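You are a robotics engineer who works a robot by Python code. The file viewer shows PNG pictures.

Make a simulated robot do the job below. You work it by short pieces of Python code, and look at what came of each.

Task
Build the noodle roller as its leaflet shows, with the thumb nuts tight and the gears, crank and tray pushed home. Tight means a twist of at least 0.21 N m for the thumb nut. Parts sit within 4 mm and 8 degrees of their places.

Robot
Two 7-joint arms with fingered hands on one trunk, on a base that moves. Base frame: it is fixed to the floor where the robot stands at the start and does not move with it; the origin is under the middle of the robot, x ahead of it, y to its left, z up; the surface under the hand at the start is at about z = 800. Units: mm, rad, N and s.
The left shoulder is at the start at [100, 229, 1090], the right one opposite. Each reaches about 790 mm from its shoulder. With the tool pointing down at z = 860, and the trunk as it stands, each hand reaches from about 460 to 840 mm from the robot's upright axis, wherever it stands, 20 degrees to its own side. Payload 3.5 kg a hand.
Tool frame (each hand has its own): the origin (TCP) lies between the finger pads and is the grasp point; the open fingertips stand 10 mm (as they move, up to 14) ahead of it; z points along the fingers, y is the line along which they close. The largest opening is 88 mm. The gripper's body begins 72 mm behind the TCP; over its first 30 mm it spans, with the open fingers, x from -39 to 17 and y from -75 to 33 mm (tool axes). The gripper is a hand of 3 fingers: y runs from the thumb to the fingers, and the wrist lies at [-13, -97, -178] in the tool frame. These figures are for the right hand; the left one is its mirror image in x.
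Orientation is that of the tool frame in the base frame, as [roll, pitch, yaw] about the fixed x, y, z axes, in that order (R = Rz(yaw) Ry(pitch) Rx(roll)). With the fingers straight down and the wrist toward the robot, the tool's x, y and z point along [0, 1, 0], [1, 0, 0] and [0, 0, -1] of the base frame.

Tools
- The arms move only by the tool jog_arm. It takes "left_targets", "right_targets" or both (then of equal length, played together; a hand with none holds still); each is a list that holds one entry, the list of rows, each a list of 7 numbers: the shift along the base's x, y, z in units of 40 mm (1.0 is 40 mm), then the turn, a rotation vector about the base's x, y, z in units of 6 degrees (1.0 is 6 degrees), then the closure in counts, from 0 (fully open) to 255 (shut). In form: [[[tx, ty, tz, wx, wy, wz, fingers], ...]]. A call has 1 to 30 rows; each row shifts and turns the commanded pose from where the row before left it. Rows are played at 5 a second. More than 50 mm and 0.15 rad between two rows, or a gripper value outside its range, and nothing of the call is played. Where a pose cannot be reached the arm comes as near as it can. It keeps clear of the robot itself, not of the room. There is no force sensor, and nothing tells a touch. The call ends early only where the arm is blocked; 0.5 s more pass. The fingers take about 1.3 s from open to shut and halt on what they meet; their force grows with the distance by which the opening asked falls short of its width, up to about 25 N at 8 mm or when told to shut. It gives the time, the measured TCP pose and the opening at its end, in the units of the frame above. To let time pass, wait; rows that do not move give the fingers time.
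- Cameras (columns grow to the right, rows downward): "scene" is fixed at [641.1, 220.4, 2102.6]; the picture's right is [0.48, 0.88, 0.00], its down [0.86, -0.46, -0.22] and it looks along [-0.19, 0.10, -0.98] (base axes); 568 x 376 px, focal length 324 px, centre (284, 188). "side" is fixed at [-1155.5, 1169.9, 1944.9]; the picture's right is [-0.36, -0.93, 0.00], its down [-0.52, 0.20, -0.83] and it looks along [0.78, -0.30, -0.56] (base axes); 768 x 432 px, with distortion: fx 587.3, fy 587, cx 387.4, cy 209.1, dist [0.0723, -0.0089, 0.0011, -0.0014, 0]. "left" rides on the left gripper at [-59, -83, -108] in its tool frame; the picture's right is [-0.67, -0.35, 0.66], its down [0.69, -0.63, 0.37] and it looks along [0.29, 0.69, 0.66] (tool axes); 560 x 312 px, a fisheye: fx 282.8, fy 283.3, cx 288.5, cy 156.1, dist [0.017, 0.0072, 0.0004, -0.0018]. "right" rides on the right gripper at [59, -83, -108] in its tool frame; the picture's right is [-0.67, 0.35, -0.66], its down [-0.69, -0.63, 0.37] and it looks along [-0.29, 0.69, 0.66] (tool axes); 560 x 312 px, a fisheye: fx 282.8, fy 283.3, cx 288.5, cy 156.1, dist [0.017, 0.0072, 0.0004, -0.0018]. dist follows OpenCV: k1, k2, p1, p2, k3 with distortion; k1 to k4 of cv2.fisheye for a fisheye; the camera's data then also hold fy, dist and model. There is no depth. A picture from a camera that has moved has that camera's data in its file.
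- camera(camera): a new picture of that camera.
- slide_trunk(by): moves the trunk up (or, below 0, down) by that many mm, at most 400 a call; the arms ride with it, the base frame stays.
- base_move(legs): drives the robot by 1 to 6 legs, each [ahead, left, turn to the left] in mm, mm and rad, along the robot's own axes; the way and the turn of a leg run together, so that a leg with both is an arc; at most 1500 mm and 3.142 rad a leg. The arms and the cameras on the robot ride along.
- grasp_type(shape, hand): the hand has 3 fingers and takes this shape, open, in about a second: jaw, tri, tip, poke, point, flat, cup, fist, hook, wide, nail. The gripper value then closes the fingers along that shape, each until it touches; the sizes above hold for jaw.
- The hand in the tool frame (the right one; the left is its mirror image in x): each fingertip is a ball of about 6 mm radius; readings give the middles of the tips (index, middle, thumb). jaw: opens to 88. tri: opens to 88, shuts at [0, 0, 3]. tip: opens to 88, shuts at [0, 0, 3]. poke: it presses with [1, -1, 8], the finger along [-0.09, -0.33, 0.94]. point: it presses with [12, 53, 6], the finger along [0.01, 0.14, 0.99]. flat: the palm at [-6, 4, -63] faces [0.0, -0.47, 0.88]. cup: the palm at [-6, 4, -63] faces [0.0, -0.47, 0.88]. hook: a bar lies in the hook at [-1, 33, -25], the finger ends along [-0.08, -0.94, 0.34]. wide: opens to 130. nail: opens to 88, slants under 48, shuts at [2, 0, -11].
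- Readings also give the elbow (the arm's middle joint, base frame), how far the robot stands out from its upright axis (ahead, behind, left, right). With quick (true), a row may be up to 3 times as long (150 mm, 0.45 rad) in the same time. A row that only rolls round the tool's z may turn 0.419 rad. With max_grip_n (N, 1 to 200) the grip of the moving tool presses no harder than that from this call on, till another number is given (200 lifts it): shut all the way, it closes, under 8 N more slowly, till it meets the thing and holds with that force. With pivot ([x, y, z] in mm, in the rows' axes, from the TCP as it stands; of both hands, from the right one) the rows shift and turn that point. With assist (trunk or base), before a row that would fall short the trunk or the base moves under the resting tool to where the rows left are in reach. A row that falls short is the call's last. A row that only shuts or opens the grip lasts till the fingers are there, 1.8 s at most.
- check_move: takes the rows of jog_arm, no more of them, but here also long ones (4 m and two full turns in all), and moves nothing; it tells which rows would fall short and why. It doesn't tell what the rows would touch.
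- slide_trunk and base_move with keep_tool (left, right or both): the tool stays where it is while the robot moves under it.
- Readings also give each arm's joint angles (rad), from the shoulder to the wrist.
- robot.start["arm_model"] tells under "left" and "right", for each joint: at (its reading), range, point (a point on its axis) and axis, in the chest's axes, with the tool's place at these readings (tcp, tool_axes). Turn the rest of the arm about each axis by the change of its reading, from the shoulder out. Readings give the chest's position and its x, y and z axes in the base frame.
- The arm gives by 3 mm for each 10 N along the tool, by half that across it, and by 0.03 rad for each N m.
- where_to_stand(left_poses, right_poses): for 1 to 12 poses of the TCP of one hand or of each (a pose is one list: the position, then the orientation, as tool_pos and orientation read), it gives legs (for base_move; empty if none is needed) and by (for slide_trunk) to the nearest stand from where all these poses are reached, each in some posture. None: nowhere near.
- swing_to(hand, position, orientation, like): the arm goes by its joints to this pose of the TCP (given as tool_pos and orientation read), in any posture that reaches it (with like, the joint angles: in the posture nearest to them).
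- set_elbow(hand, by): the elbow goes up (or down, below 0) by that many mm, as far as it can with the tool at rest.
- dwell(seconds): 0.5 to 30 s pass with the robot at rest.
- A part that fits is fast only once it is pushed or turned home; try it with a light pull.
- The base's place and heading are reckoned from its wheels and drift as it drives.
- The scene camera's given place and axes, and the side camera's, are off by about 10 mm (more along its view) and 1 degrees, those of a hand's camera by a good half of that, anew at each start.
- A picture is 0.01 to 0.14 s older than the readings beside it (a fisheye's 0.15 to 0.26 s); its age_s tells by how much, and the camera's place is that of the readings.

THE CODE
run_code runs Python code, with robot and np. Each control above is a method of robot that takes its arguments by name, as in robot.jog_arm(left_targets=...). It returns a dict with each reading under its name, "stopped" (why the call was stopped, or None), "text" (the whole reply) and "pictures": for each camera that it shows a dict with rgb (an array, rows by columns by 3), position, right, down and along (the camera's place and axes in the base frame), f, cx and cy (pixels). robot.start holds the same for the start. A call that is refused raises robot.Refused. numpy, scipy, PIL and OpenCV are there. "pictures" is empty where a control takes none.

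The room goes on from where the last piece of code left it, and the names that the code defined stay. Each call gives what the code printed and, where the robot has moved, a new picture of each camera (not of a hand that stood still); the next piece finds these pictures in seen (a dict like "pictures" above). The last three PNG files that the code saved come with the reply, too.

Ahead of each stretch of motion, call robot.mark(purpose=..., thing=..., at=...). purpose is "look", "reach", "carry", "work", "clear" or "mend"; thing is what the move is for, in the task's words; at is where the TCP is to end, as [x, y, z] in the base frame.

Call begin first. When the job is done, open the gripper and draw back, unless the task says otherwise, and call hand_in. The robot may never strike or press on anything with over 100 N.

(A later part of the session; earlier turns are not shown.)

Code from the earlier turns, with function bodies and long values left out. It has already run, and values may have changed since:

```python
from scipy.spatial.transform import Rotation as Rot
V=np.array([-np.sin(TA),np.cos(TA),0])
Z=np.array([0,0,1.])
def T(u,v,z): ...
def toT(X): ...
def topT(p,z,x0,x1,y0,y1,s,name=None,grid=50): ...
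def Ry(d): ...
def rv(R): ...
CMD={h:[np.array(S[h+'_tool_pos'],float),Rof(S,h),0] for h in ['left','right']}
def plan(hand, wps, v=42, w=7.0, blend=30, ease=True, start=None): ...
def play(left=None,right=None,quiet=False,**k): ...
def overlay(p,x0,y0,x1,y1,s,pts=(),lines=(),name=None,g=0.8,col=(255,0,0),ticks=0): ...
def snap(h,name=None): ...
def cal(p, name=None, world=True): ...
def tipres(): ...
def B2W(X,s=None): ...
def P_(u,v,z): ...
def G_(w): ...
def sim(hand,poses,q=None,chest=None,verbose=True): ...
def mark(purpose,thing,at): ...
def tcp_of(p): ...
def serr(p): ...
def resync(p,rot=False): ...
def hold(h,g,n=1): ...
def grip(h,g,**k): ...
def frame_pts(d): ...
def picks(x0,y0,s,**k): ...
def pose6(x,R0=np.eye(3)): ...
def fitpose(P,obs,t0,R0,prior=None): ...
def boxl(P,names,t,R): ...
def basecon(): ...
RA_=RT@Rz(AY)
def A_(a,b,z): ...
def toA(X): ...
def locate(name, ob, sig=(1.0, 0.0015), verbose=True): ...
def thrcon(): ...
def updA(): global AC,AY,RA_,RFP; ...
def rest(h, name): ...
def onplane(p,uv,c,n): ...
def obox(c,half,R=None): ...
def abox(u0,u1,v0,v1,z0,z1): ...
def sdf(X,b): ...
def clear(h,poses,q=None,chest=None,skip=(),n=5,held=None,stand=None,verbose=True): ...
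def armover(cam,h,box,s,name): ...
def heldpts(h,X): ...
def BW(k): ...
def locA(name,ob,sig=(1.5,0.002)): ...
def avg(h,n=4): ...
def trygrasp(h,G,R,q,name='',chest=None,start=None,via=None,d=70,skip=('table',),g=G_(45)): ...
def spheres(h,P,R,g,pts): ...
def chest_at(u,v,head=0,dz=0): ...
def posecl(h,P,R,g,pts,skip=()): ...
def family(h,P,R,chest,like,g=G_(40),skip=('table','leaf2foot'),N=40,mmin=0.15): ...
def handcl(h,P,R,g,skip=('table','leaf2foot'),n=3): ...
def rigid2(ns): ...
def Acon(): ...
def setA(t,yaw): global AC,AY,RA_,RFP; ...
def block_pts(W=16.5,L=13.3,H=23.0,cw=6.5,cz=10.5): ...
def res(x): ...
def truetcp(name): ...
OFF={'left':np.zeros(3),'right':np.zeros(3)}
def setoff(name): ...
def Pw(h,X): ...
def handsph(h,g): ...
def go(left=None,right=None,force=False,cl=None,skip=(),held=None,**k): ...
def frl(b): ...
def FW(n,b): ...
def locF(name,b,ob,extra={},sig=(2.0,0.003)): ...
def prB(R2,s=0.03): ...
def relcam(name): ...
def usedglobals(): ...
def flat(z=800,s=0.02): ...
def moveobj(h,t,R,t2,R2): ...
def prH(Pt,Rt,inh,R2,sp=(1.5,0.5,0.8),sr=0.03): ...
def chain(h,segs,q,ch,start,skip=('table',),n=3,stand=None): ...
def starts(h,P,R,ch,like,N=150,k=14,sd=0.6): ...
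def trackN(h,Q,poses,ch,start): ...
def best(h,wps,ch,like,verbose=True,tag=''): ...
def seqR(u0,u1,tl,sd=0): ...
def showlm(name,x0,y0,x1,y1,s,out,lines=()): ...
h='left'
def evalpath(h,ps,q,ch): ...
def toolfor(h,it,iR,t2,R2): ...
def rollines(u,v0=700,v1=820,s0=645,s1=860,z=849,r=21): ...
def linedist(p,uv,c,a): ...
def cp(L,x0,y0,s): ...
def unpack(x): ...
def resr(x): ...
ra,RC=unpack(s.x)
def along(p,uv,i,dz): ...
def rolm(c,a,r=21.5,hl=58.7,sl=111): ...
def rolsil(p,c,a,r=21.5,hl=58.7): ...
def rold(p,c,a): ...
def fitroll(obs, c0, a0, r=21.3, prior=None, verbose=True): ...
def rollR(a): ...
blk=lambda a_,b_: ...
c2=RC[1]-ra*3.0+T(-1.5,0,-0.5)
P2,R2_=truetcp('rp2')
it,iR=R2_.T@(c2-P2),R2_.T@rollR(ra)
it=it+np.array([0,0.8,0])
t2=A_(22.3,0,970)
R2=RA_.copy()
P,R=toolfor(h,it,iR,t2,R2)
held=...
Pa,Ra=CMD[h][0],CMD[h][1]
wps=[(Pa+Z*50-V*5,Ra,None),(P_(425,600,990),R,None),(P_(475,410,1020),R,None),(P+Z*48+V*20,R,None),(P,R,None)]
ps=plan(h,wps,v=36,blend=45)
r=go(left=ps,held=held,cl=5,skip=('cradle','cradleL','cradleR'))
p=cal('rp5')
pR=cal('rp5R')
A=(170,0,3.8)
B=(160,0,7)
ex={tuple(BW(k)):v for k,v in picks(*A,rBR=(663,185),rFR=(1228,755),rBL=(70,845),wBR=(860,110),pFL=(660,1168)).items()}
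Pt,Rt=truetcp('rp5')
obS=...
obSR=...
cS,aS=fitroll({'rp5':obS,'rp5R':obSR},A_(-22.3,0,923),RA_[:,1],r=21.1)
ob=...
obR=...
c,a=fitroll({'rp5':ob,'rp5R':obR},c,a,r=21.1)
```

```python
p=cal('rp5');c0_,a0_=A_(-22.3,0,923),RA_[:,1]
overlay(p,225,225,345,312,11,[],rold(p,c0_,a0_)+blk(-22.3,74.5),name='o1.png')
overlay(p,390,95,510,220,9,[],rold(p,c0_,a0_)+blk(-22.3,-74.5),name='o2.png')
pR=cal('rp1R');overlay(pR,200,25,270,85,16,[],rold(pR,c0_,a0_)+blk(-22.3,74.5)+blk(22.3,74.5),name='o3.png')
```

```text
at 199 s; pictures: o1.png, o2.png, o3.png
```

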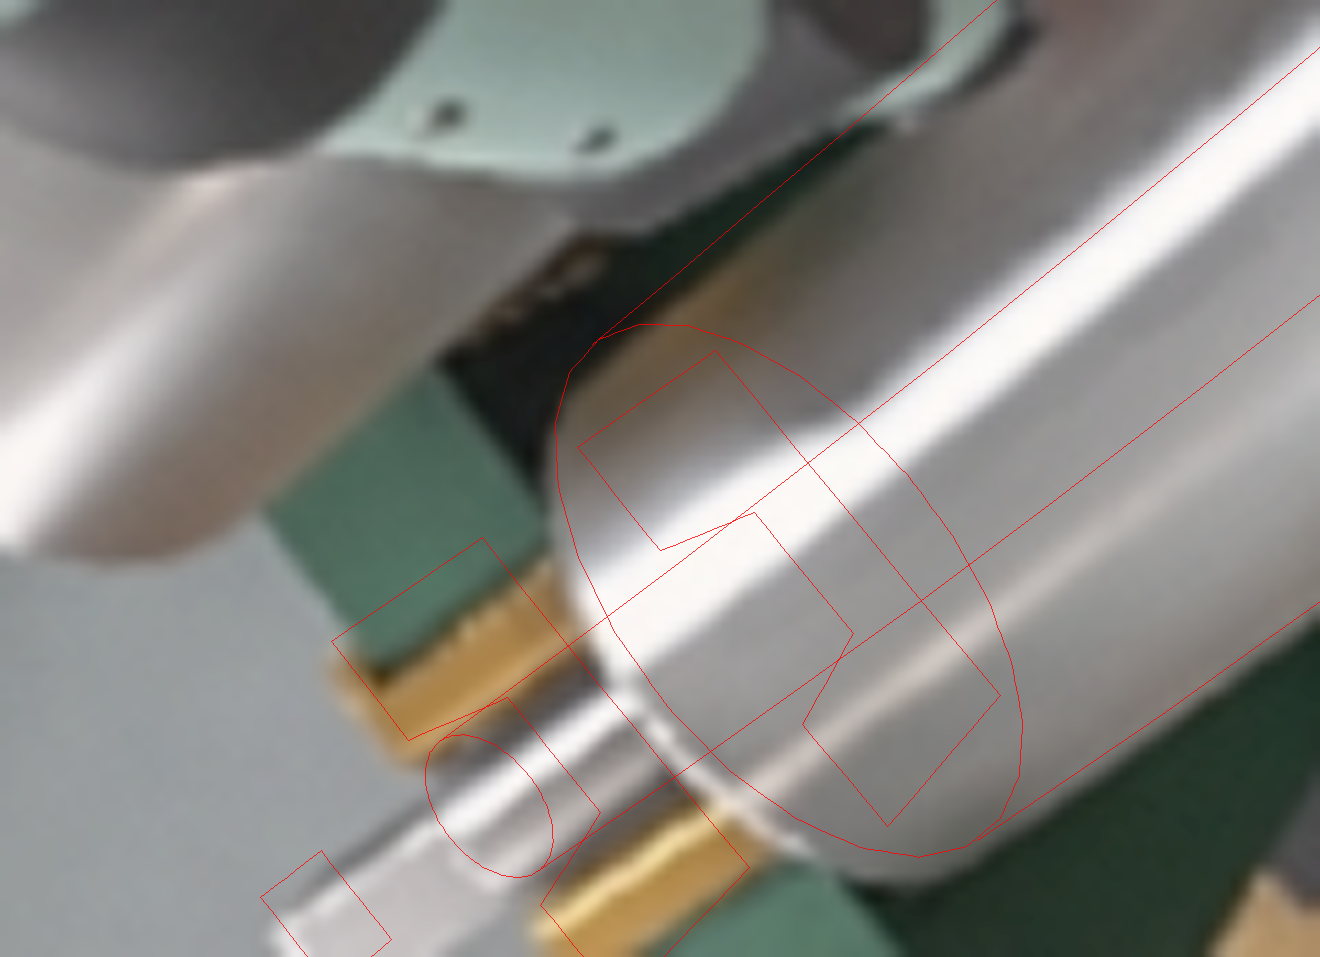

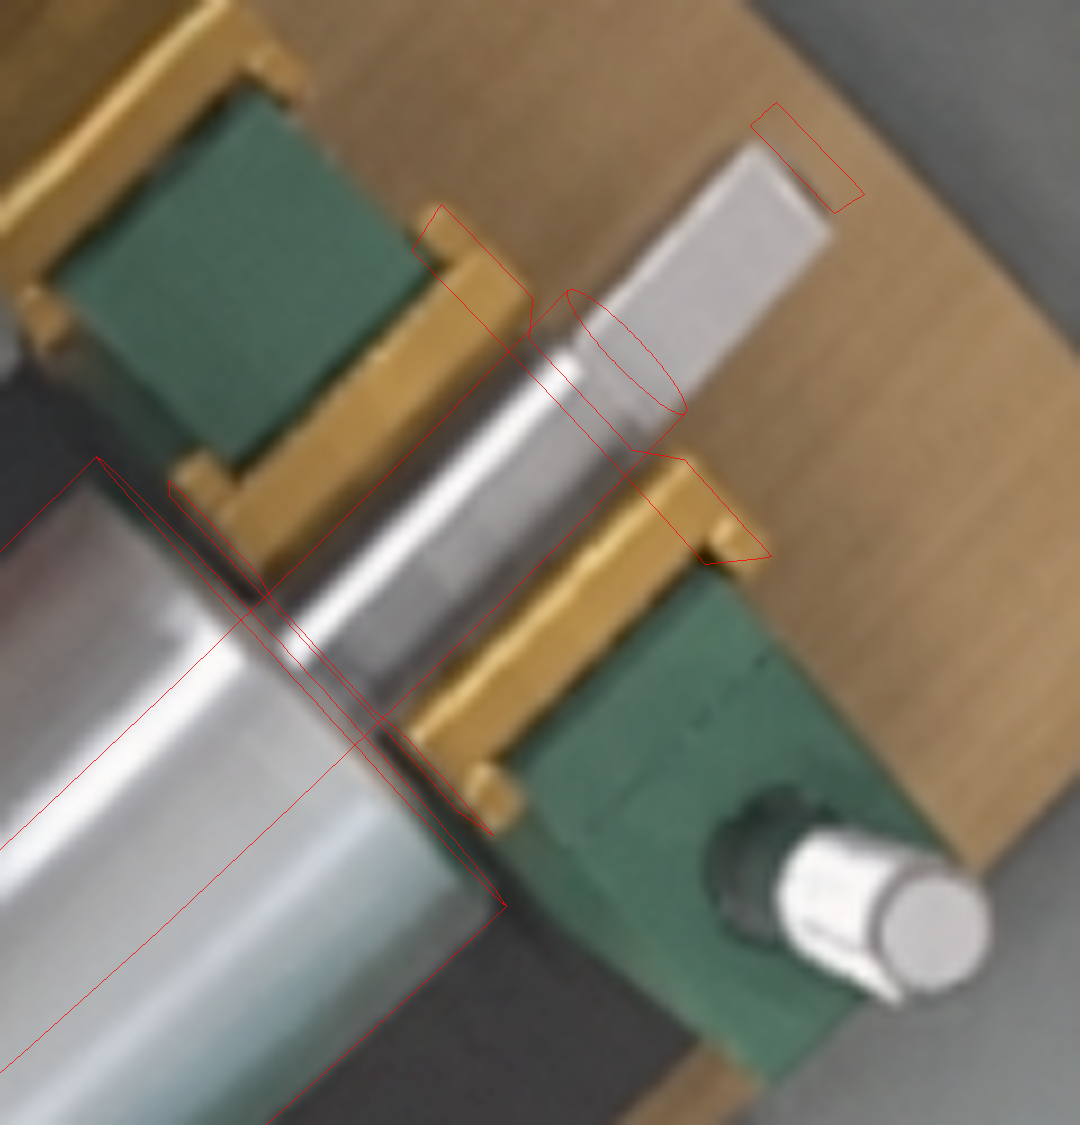

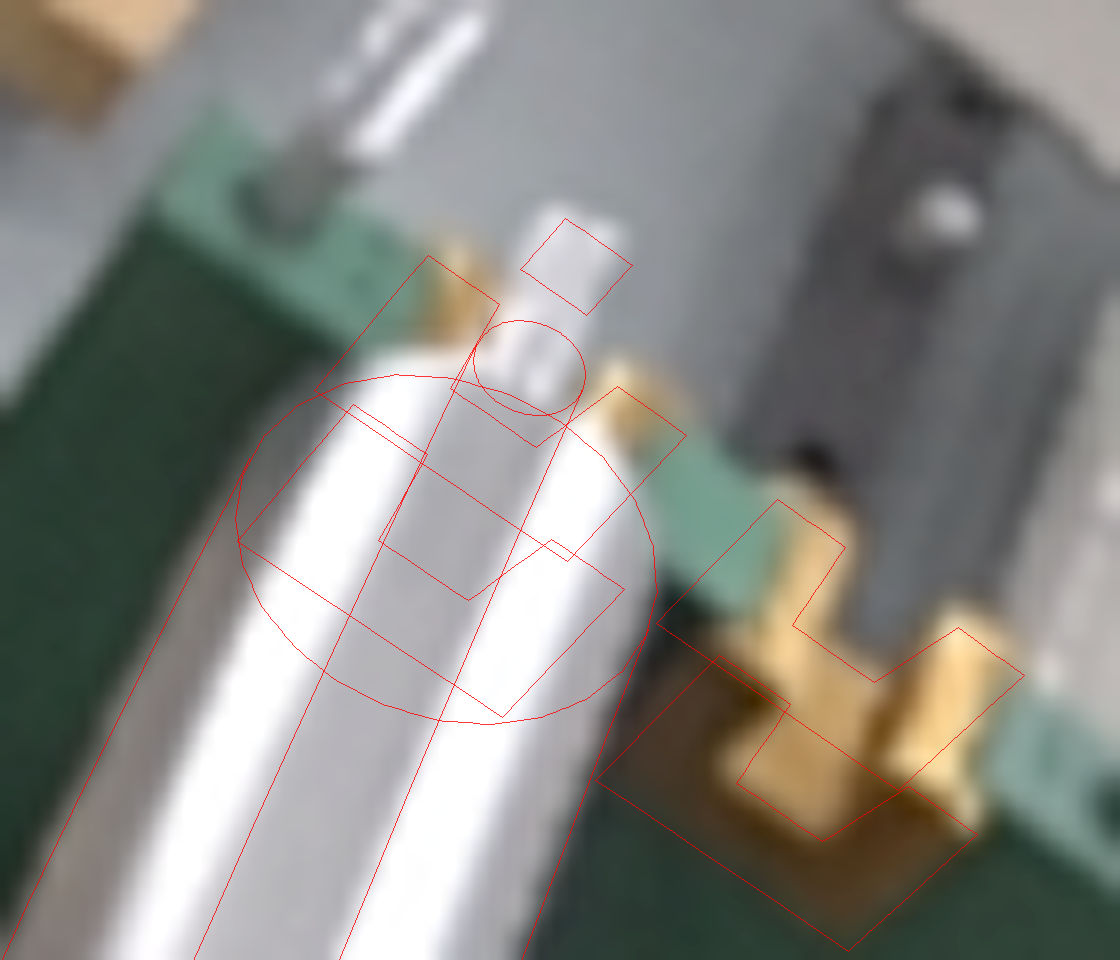

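```python
OFF[h]=Pt-B2W(CMD[h][0])
c=c+RA_@np.array([0.6,-0.2,-0.5]);a=RA_@np.array([-0.017,1,-0.025]);a/=np.linalg.norm(a)
Rr=rollR(a)
def tilted(d): return Rot.from_rotvec(np.radians(d)*RA_[:,1]).as_matrix()@RA_   # d>0: top of roller toward the rear
ps=[moveobj(h,c,Rr,A_(22.3,0,z),tilted(d))+(255,) for z,d in ((966,0),(957,1),(947,2.5),(939,4))]
ps2=[moveobj(h,c,Rr,A_(22.3,0,z),tilted(d))+(255,) for z,d in ((934,7),(929,9.5),(925,10.5),(923.5,10.5))]
ok,q=sim(h,ps);sim(h,ps2,q)
r=go(left=ps,skip=('frameL','frameR','rollF','rollF2'))
c,Rr=A_(22.3,0,939),tilted(4);a=Rr[:,1]
print(r['left_fingertips']);rest(h,'rp6');relcam('rp6');p=cal('rp6');snap('right','rp6R')
overlay(p,170,0,520,312,3.8,[],rold(p,c,a)+blk(22.3,-74.5)+blk(22.3,74.5),name='o1.png')
pR=cal('rp6R');overlay(pR,160,0,320,170,7,[],rold(pR,c,a)+blk(22.3,-74.5)+blk(22.3,74.5),name='o2.png')
```

```text
left ok rows 4 min margin 0.66 j2 row 3 err 0.0 camgap 102 max dq 0.06 elbow zmin 1141 end elb [ 317.  338. 1141.] q [ 1.42  0.26 -1.02  0.89  1.75 -1.9   1.46]
left ok rows 4 min margin 0.55 j2 row 3 err 0.0 camgap 102 max dq 0.11 elbow zmin 1142 end elb [ 312.  303. 1143.] q [ 1.45  0.14 -0.99  0.61  1.79 -1.91  1.3 ]
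left ok rows 4 min margin 0.66 j2 row 3 err 0.0 camgap 102 max dq 0.06 elbow zmin 1141 end elb [ 317.  338. 1141.] q [ 1.42  0.26 -1.02  0.89  1.75 -1.9   1.46]
  clear: [('rod5474', (47, 'palm', 3)), ('rod54-74', (60, 'knuck', 3)), ('rod-5474', (84, 'thumb', 0)), ('rod-54-74', (92, 'thumb', 2))]
t 199.9 stopped None base [-73.6, 111.6, 0.324] chest [-75.2, 110.2, 1198.0]
left T [512.4 128.2 944.3] err [-0.8 -4.7  6.7] rot err [ 0.19  0.08 -0.04] w 34.2 elb [ 319.  336. 1145.] q [ 1.43  0.25 -1.02  0.89  1.76 -1.92  1.47]
[[-4.5, 21.7, 3.1], [8.5, 22.2, 3.5], [-1.8, -25.4, 1.9]]
left settled [513.7 128.2 944.3] err [ 0.4 -4.5  6.7] [ 0.35  0.01 -0.15]
at 200 s; pictures: scene, left, side, o1.png, o2.png
```

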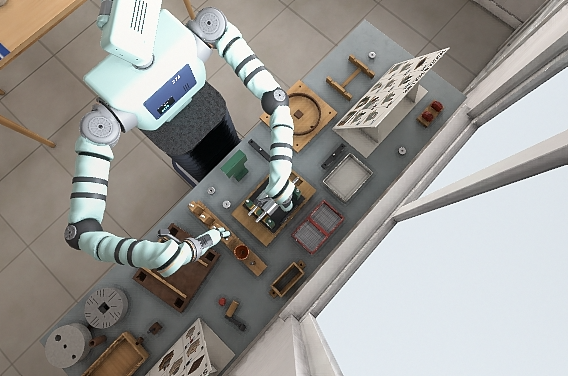

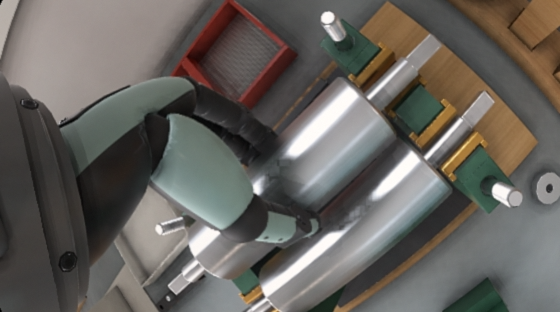

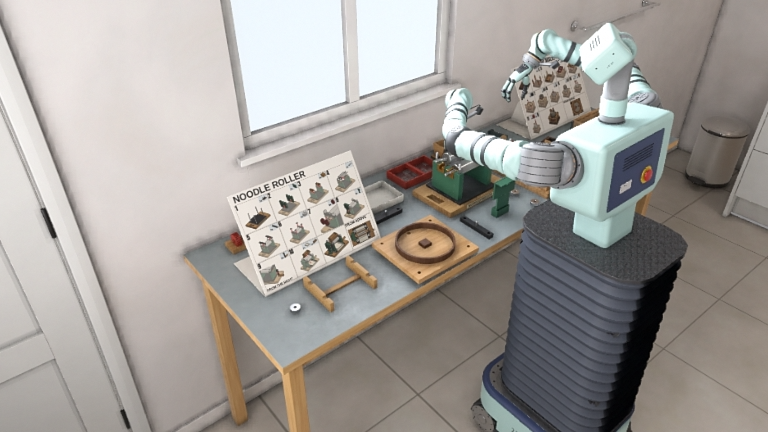

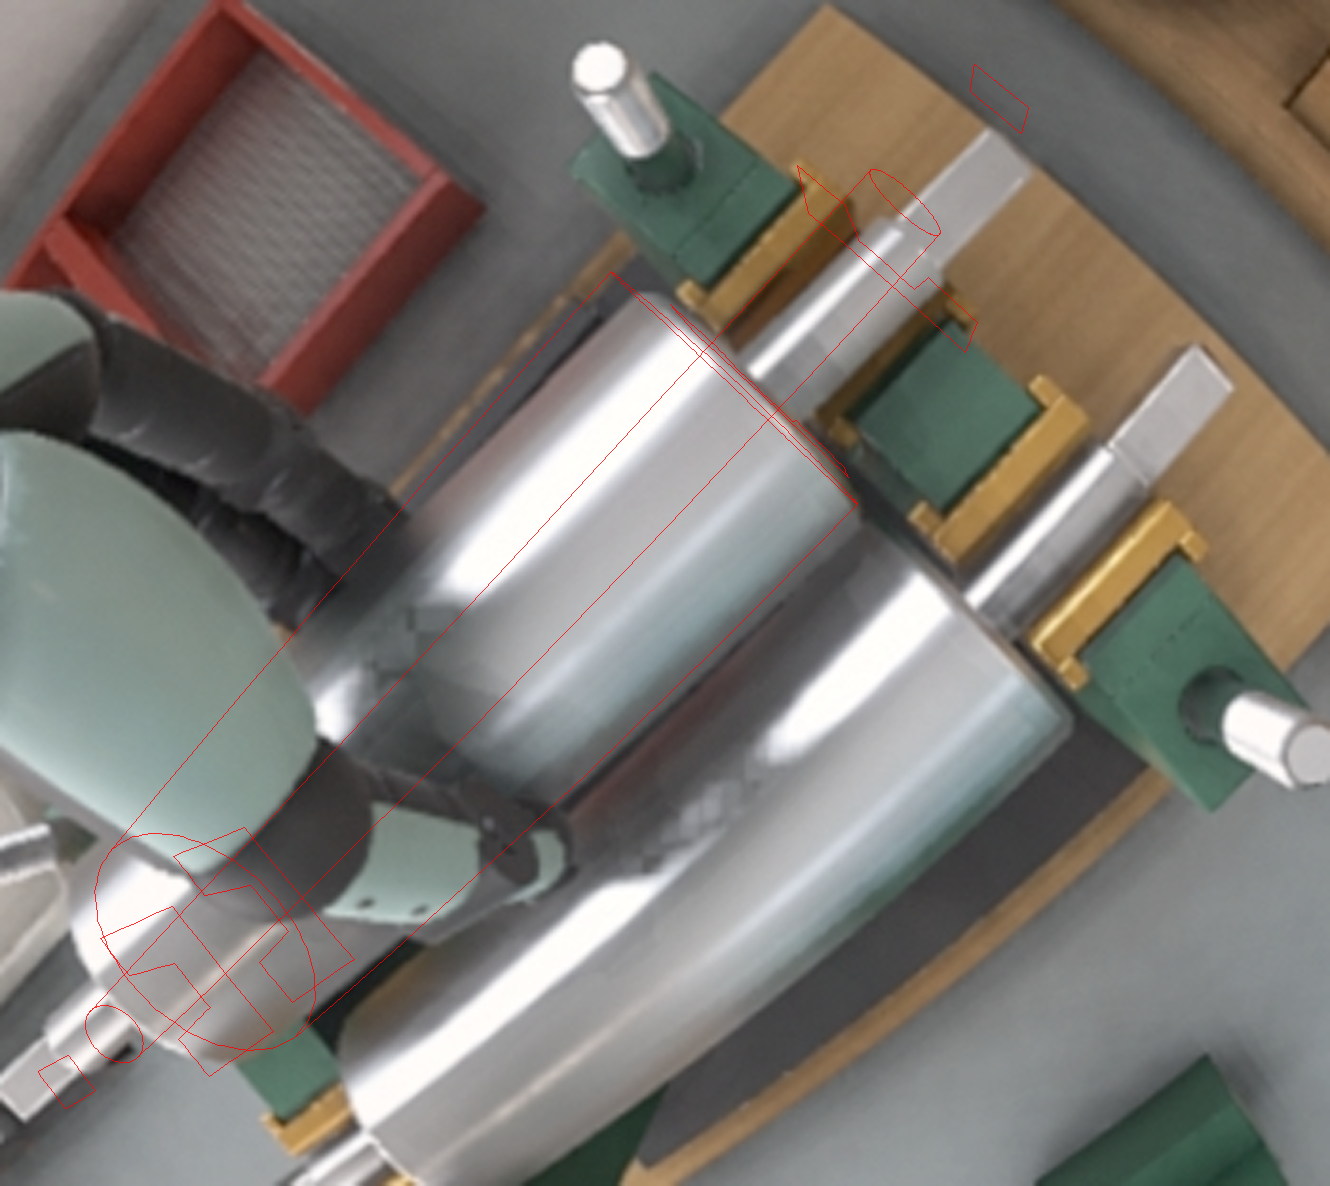

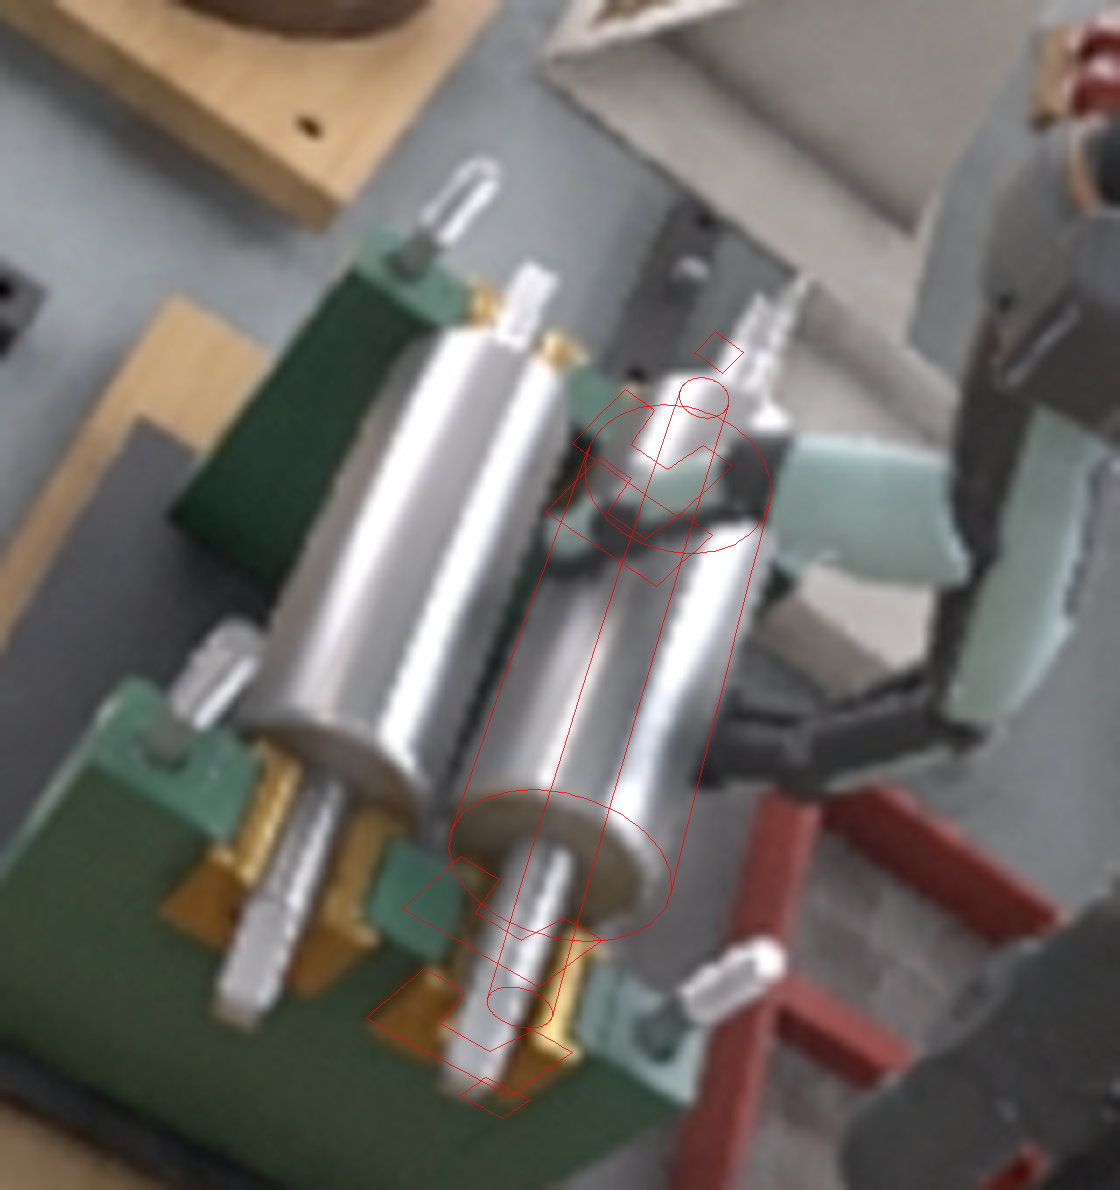

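```python
ex={tuple(BW(k)):v for k,v in picks(*A,rBR=(600,68),rFR=(1312,752),wBR=(826,5),pFL=(645,1168)).items()}
locF('rp6',-74.5,picks(*A,mBL=(960,322),mBR=(1042,408),mFR=(940,515),mFL=(852,418),tBL=(657,72),tFL=(567,163),tFR=(1212,812)),ex,sig=(5,0.003))
Pt,Rt=truetcp('rp6');print('true-cmd',toT(Pt-B2W(CMD[h][0])).round(1))
ob=dict(sil=cp([(635,297),(520,405),(420,505),(850,527),(700,672),(570,790),(400,950),(310,1020)],*A),shaft=cp([(738,350),(880,220),(942,280),(805,422)],*A),
 circ=[(cp([(70,915),(85,970),(130,1020),(200,1058)],*A),57.8,21),(cp([(750,375),(670,305),(850,495)],*A),-58,21)],pt=[(cp([(-3,1090)],*A),109,4.4,4.4),(cp([(27,1123)],*A),109,-4.4,4.4),(cp([(988,128)],*A),-109,4.4,4.4),(cp([(1035,172)],*A),-109,-4.4,4.4)])
obR=dict(sil=cp([(455,800),(500,680),(540,570),(675,870),(720,720),(770,570)],*B),pt=[(cp([(465,1085)],*B),-109,0,0),(cp([(768,308)],*B),109,0,3)])
c,a=fitroll({'rp6':ob,'rp6R':obR},c,a,r=21.1);print('held',toA(c).round(1),(a@RA_).round(3),(Rt.T@(c-Pt)).round(1))
p=cal('rp6')
overlay(p,170,0,520,312,3.8,[],rold(p,c,a)+blk(22.3,-74.5)+blk(22.3,74.5),name='o1.png')
ps_=cal(avg('side',4));overlay(ps_,410,130,500,200,13,[],[],name='o3.png')
ps_=cal(avg('scene',6));topT(ps_,935,400,600,-10,260,4.5,name='o2.png')
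```

```text
locate rp6 [-0.5  1.7 -1.2] [-0.04  0.04 -0.14] rms px 1.07
true-cmd [-0.1 -2.6  5.5]
rms 1.21 [513.5 128.3 945.5] yaw -0.50 pitch 6.27 [-0.6  0.4  0.5 -1.9 -1.5 -1.6  1.1  0.2  0.9 -0.9 -0.3  0.6  0.5  2.1  1.1  0.   0.5  0.5  0.1 -2.4 -0.9 -2.8  1.  -1.  -2.1 -0.2 -2.3 -0.9 -0.1  1.1  1.8  1.1  0.7
 -0.2 -0.9  0.7 -0.5]
held [ 20.2   1.5 945.5] [0.021 0.994 0.109] [-1.7 -1.1 -2.2]
at 200 s; pictures: o1.png, o3.png, o2.png
```

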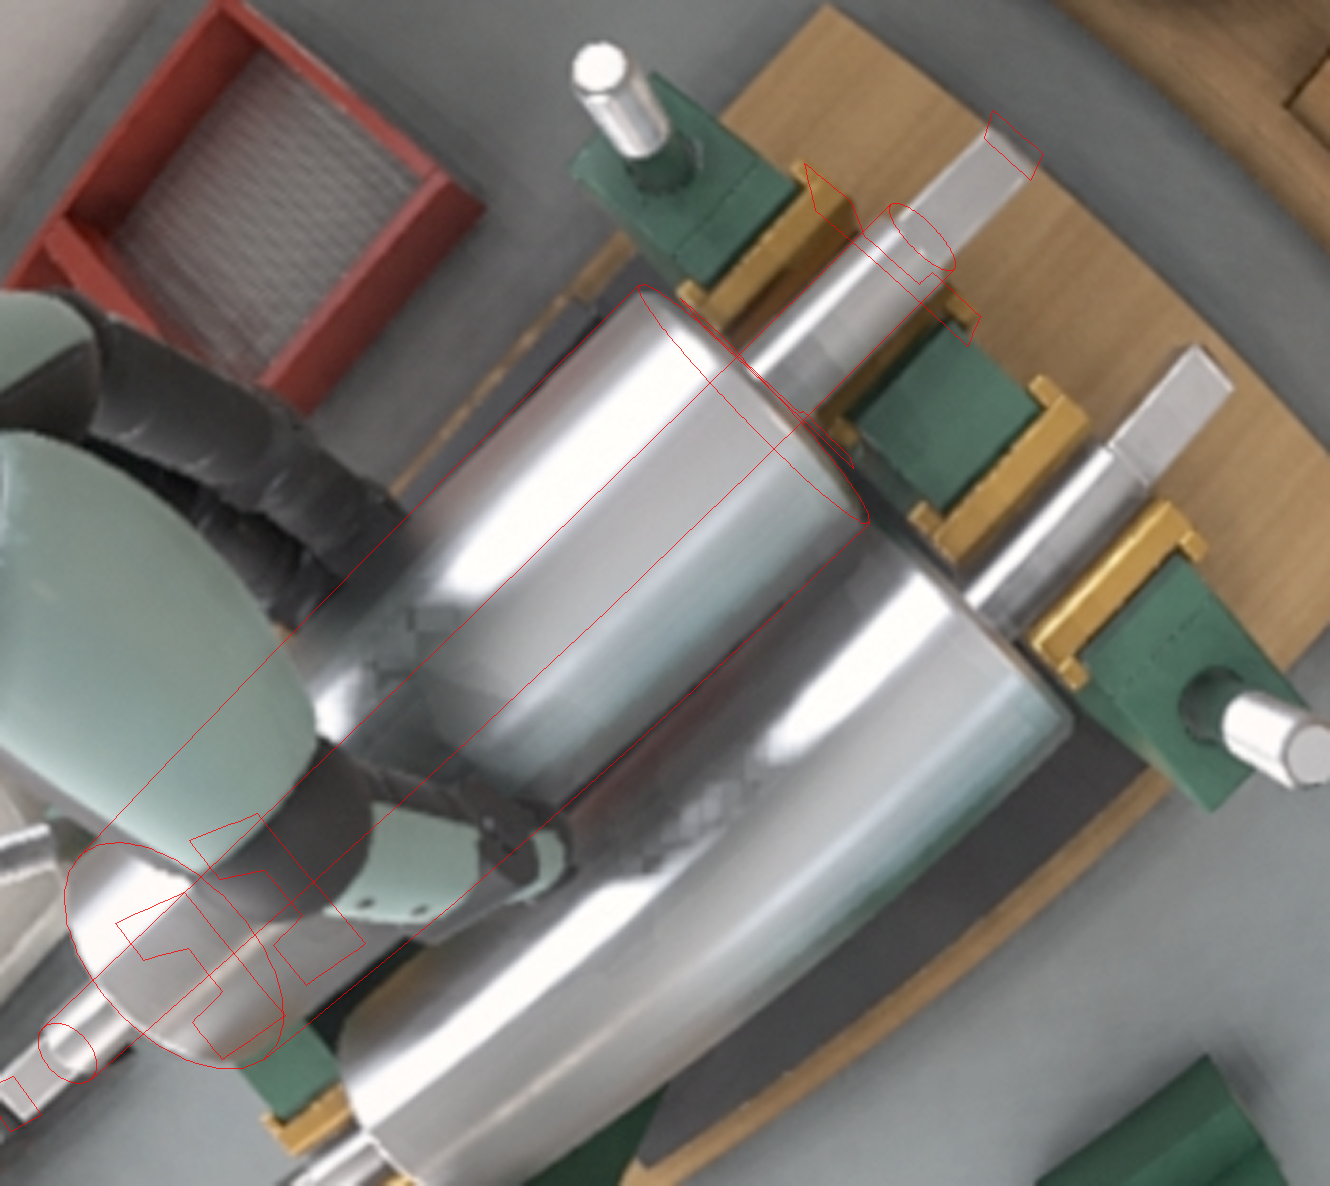

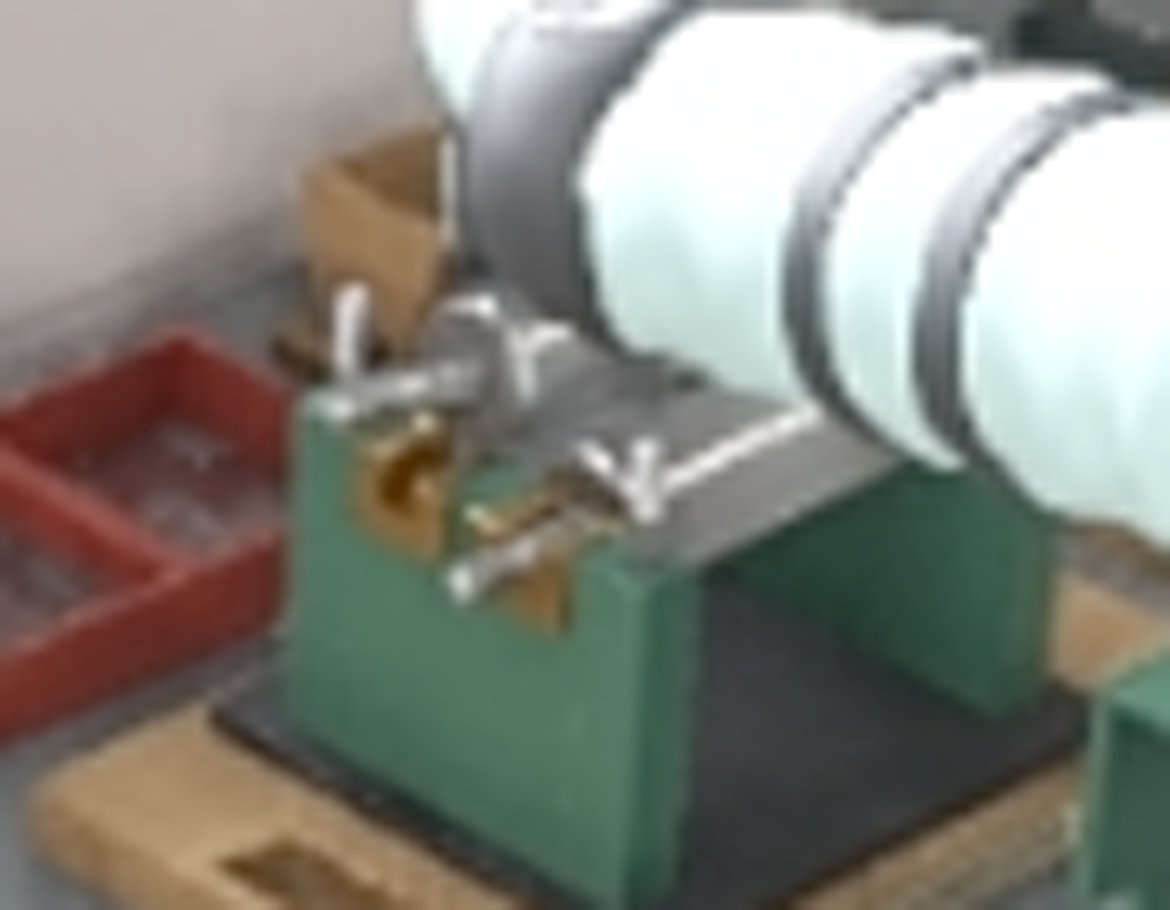

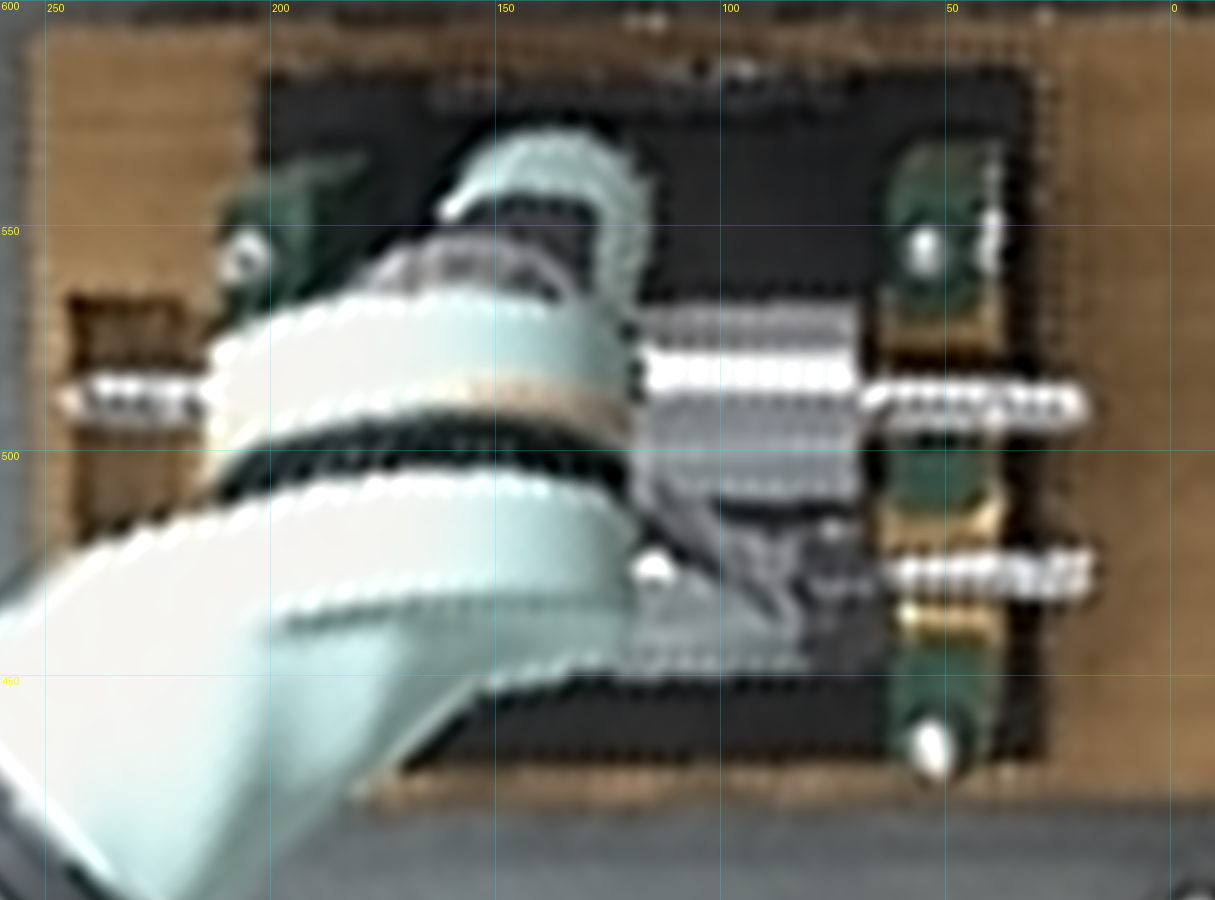

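```python
it,iR=Rt.T@(c-Pt),Rt.T@rollR(a)@Ry(4)
OFF[h]=T(0.6,-3.6,1.8)
def rpose(b,z,pitch,d,a_=22.3): return A_(a_,b,z),Rot.from_rotvec(np.radians(pitch)*RA_[:,0]).as_matrix()@tilted(d)
mark('mend','roller',A_(22.3,0,924))
t2,R2=rpose(-0.9,947,5.5,4)
P,R=toolfor(h,it,iR,t2,R2);print(toT(P-CMD[h][0]).round(1),np.degrees(RA_.T@rv(R@CMD[h][1].T)).round(1))
r=play(left=[(CMD[h][0]+Z*4.5,CMD[h][1],255),(P,R,255)]);print(r['left_fingertips'])
c,a=t2,R2[:,1]
rest(h,'rp7');relcam('rp7');p=cal('rp7');snap('right','rp7R')
overlay(p,170,0,520,312,3.8,[],rold(p,c,a)+blk(22.3,-74.5)+blk(22.3,74.5),name='o1.png')
pR=cal('rp7R');overlay(pR,160,0,320,170,7,[],rold(pR,c,a)+blk(22.3,-74.5)+blk(22.3,74.5),name='o2.png')
```

```text
[ 1.4 -1.4  5.1] [-0.4 -0.   1.2]
t 200.8 stopped None base [-73.6, 111.6, 0.324] chest [-74.5, 111.9, 1196.0]
left T [515.3 126.8 944.6] err [ 0.6 -4.7  1.8] rot err [ 0.53  0.02 -0.06] w 33.6 elb [ 314.  339. 1148.] q [ 1.43  0.26 -1.02  0.9   1.76 -1.92  1.5 ]
[[-5.1, 24.5, 3.0], [9.5, 24.1, 2.9], [-0.9, -24.4, 2.3]]
left settled [514.7 127.7 943.8] err [ 0.  -3.6  1. ] [ 0.5  -0.23 -0.19]
at 201 s; pictures: scene, side, o1.png, o2.png
```

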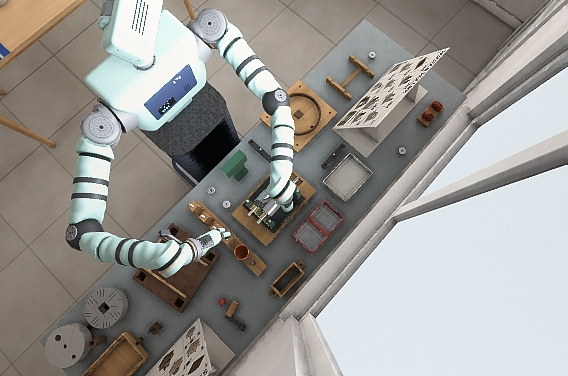

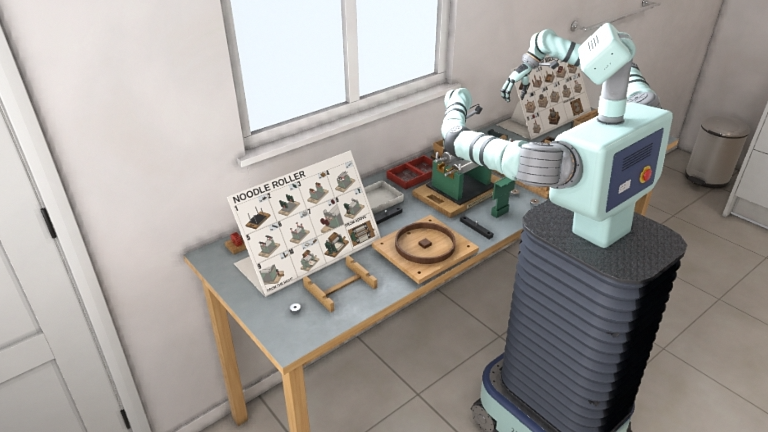

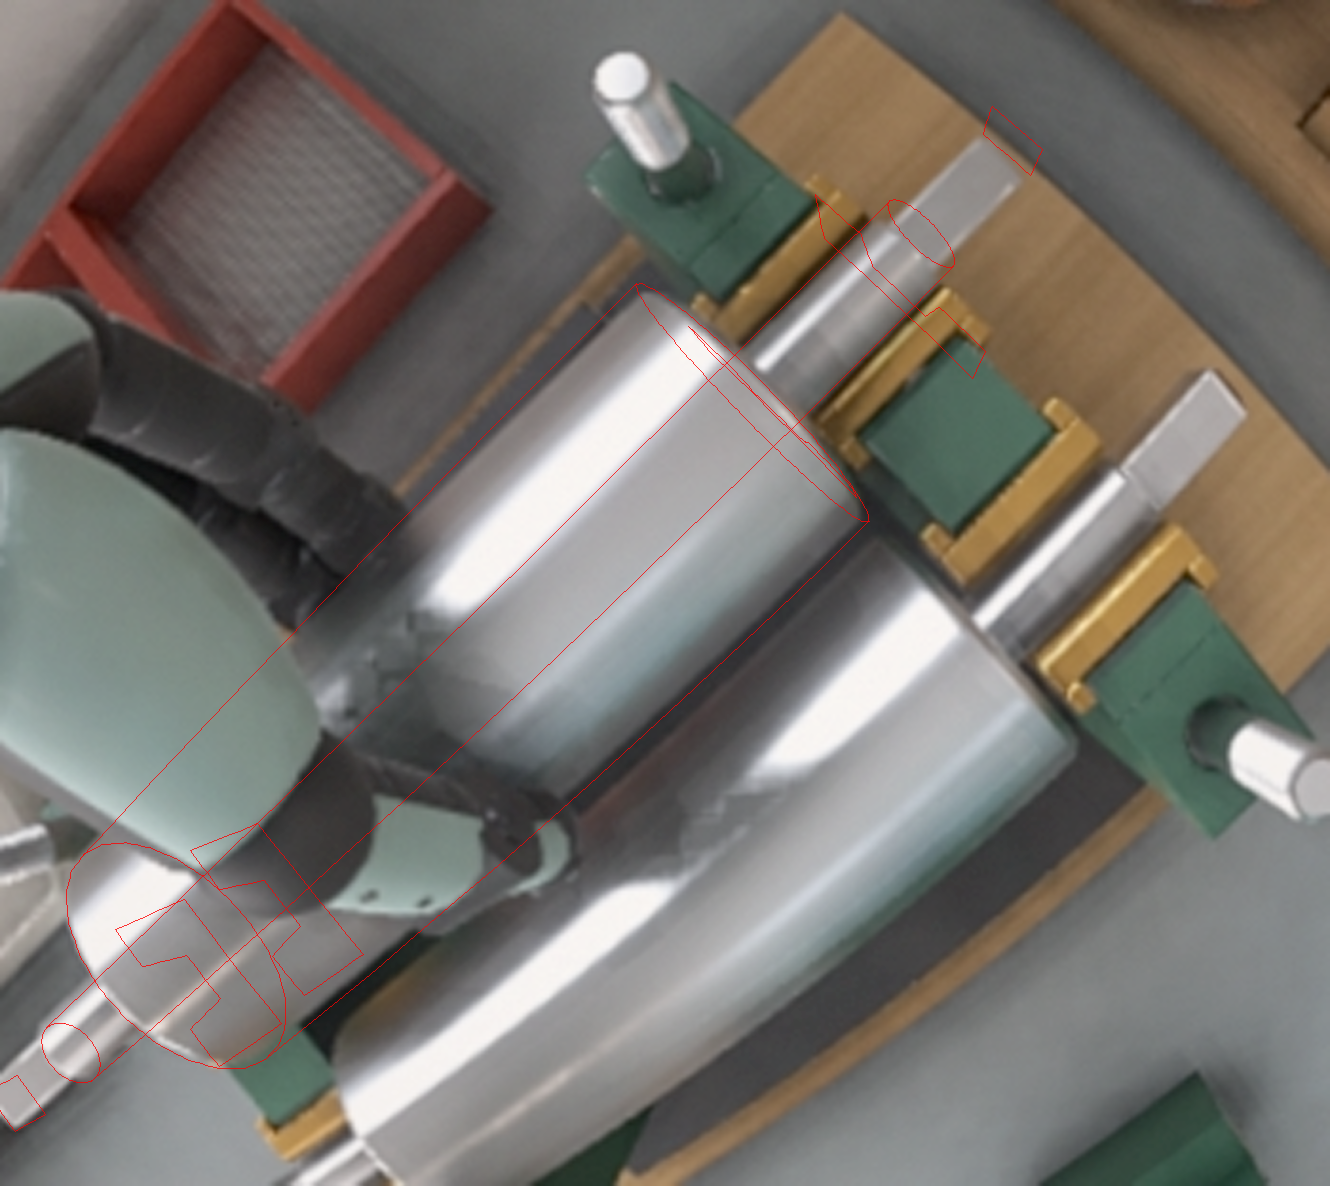

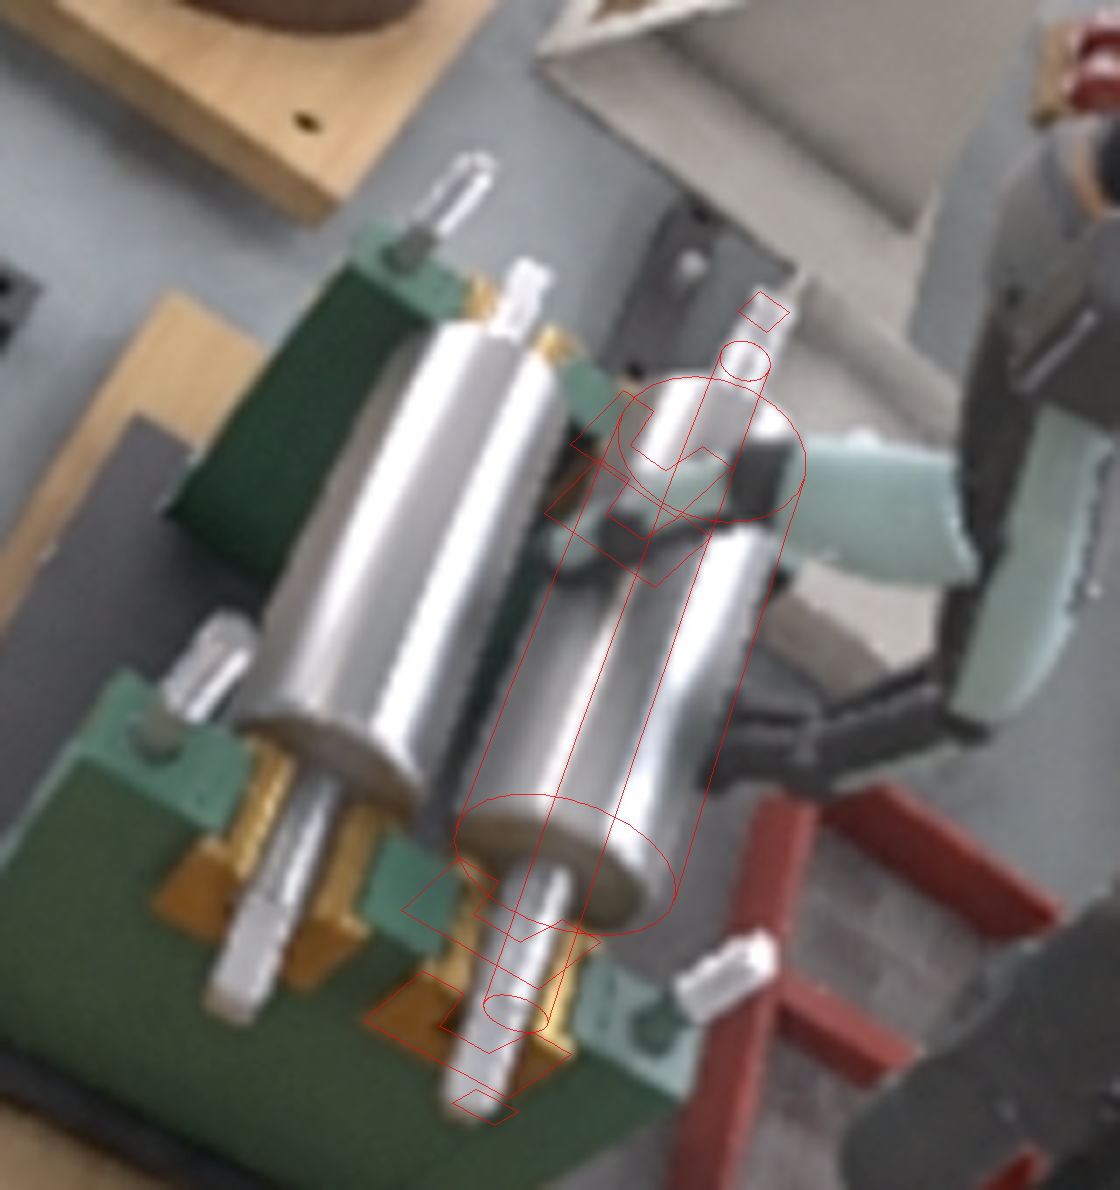

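```python
ex={tuple(BW(k)):v for k,v in picks(*A,rBR=(622,77),rFR=(1322,785),wBR=(838,12)).items()}
locF('rp7',-74.5,picks(*A,mBL=(972,338),mBR=(1055,428),mFR=(952,537),mFL=(862,437),tBL=(678,80),tFL=(585,180),tFR=(1217,838)),ex,sig=(5,0.003))
Pt,Rt=truetcp('rp7');print('true-cmd',toT(Pt-B2W(CMD[h][0])).round(1))
ob=dict(sil=cp([(635,298),(520,405),(420,505),(850,527),(700,672),(570,790),(400,950),(310,1020)],*A),shaft=cp([(740,345),(878,222),(935,282),(808,415)],*A),
 circ=[(cp([(65,915),(82,970),(128,1020),(200,1060)],*A),57.8,21),(cp([(750,372),(670,303),(850,495)],*A),-58,21)],pt=[(cp([(-10,1092)],*A),109,4.4,4.4),(cp([(18,1130)],*A),109,-4.4,4.4),(cp([(978,137)],*A),-109,4.4,4.4),(cp([(1022,182)],*A),-109,-4.4,4.4)])
obR=dict(sil=cp([(462,805),(505,680),(545,575),(672,875),(722,720),(775,570)],*B),pt=[(cp([(468,1105)],*B),-109,0,0),(cp([(775,303)],*B),109,0,3)])
c,a=fitroll({'rp7':ob,'rp7R':obR},c,a,r=21.1);print('held',toA(c).round(1),(a@RA_).round(3),(Rt.T@(c-Pt)).round(1))
p=cal('rp7');overlay(p,330,20,510,200,7,[],rold(p,c,a)+blk(22.3,-74.5)+blk(-22.3,-74.5)+rold(p,A_(-22.3,0,923),RA_[:,1]),name='o1.png')
```

```text
locate rp7 [ 0.6  2.4 -1.6] [ 0.15 -0.05 -0.  ] rms px 0.95
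true-cmd [ 0.3 -1.5 -0.7]
rms 1.21 [515.7 128.2 943.8] yaw 0.81 pitch 8.04 [-0.3  0.6  0.4 -0.8 -0.6 -0.8  1.6  0.6  1.5 -0.7 -0.7  0.4  0.7  2.1  1.   0.1  0.4  0.8  0.1 -3.7  0.2 -3.4  0.9 -1.  -1.6  0.2 -2.4 -0.4  0.6  1.1  0.5  0.4  0.8
  0.4 -0.4 -0.1 -0. ]
held [ 22.5   1.3 943.8] [-0.002  0.99   0.14 ] [-1.6 -0.4 -1.8]
at 201 s; pictures: o1.png
```

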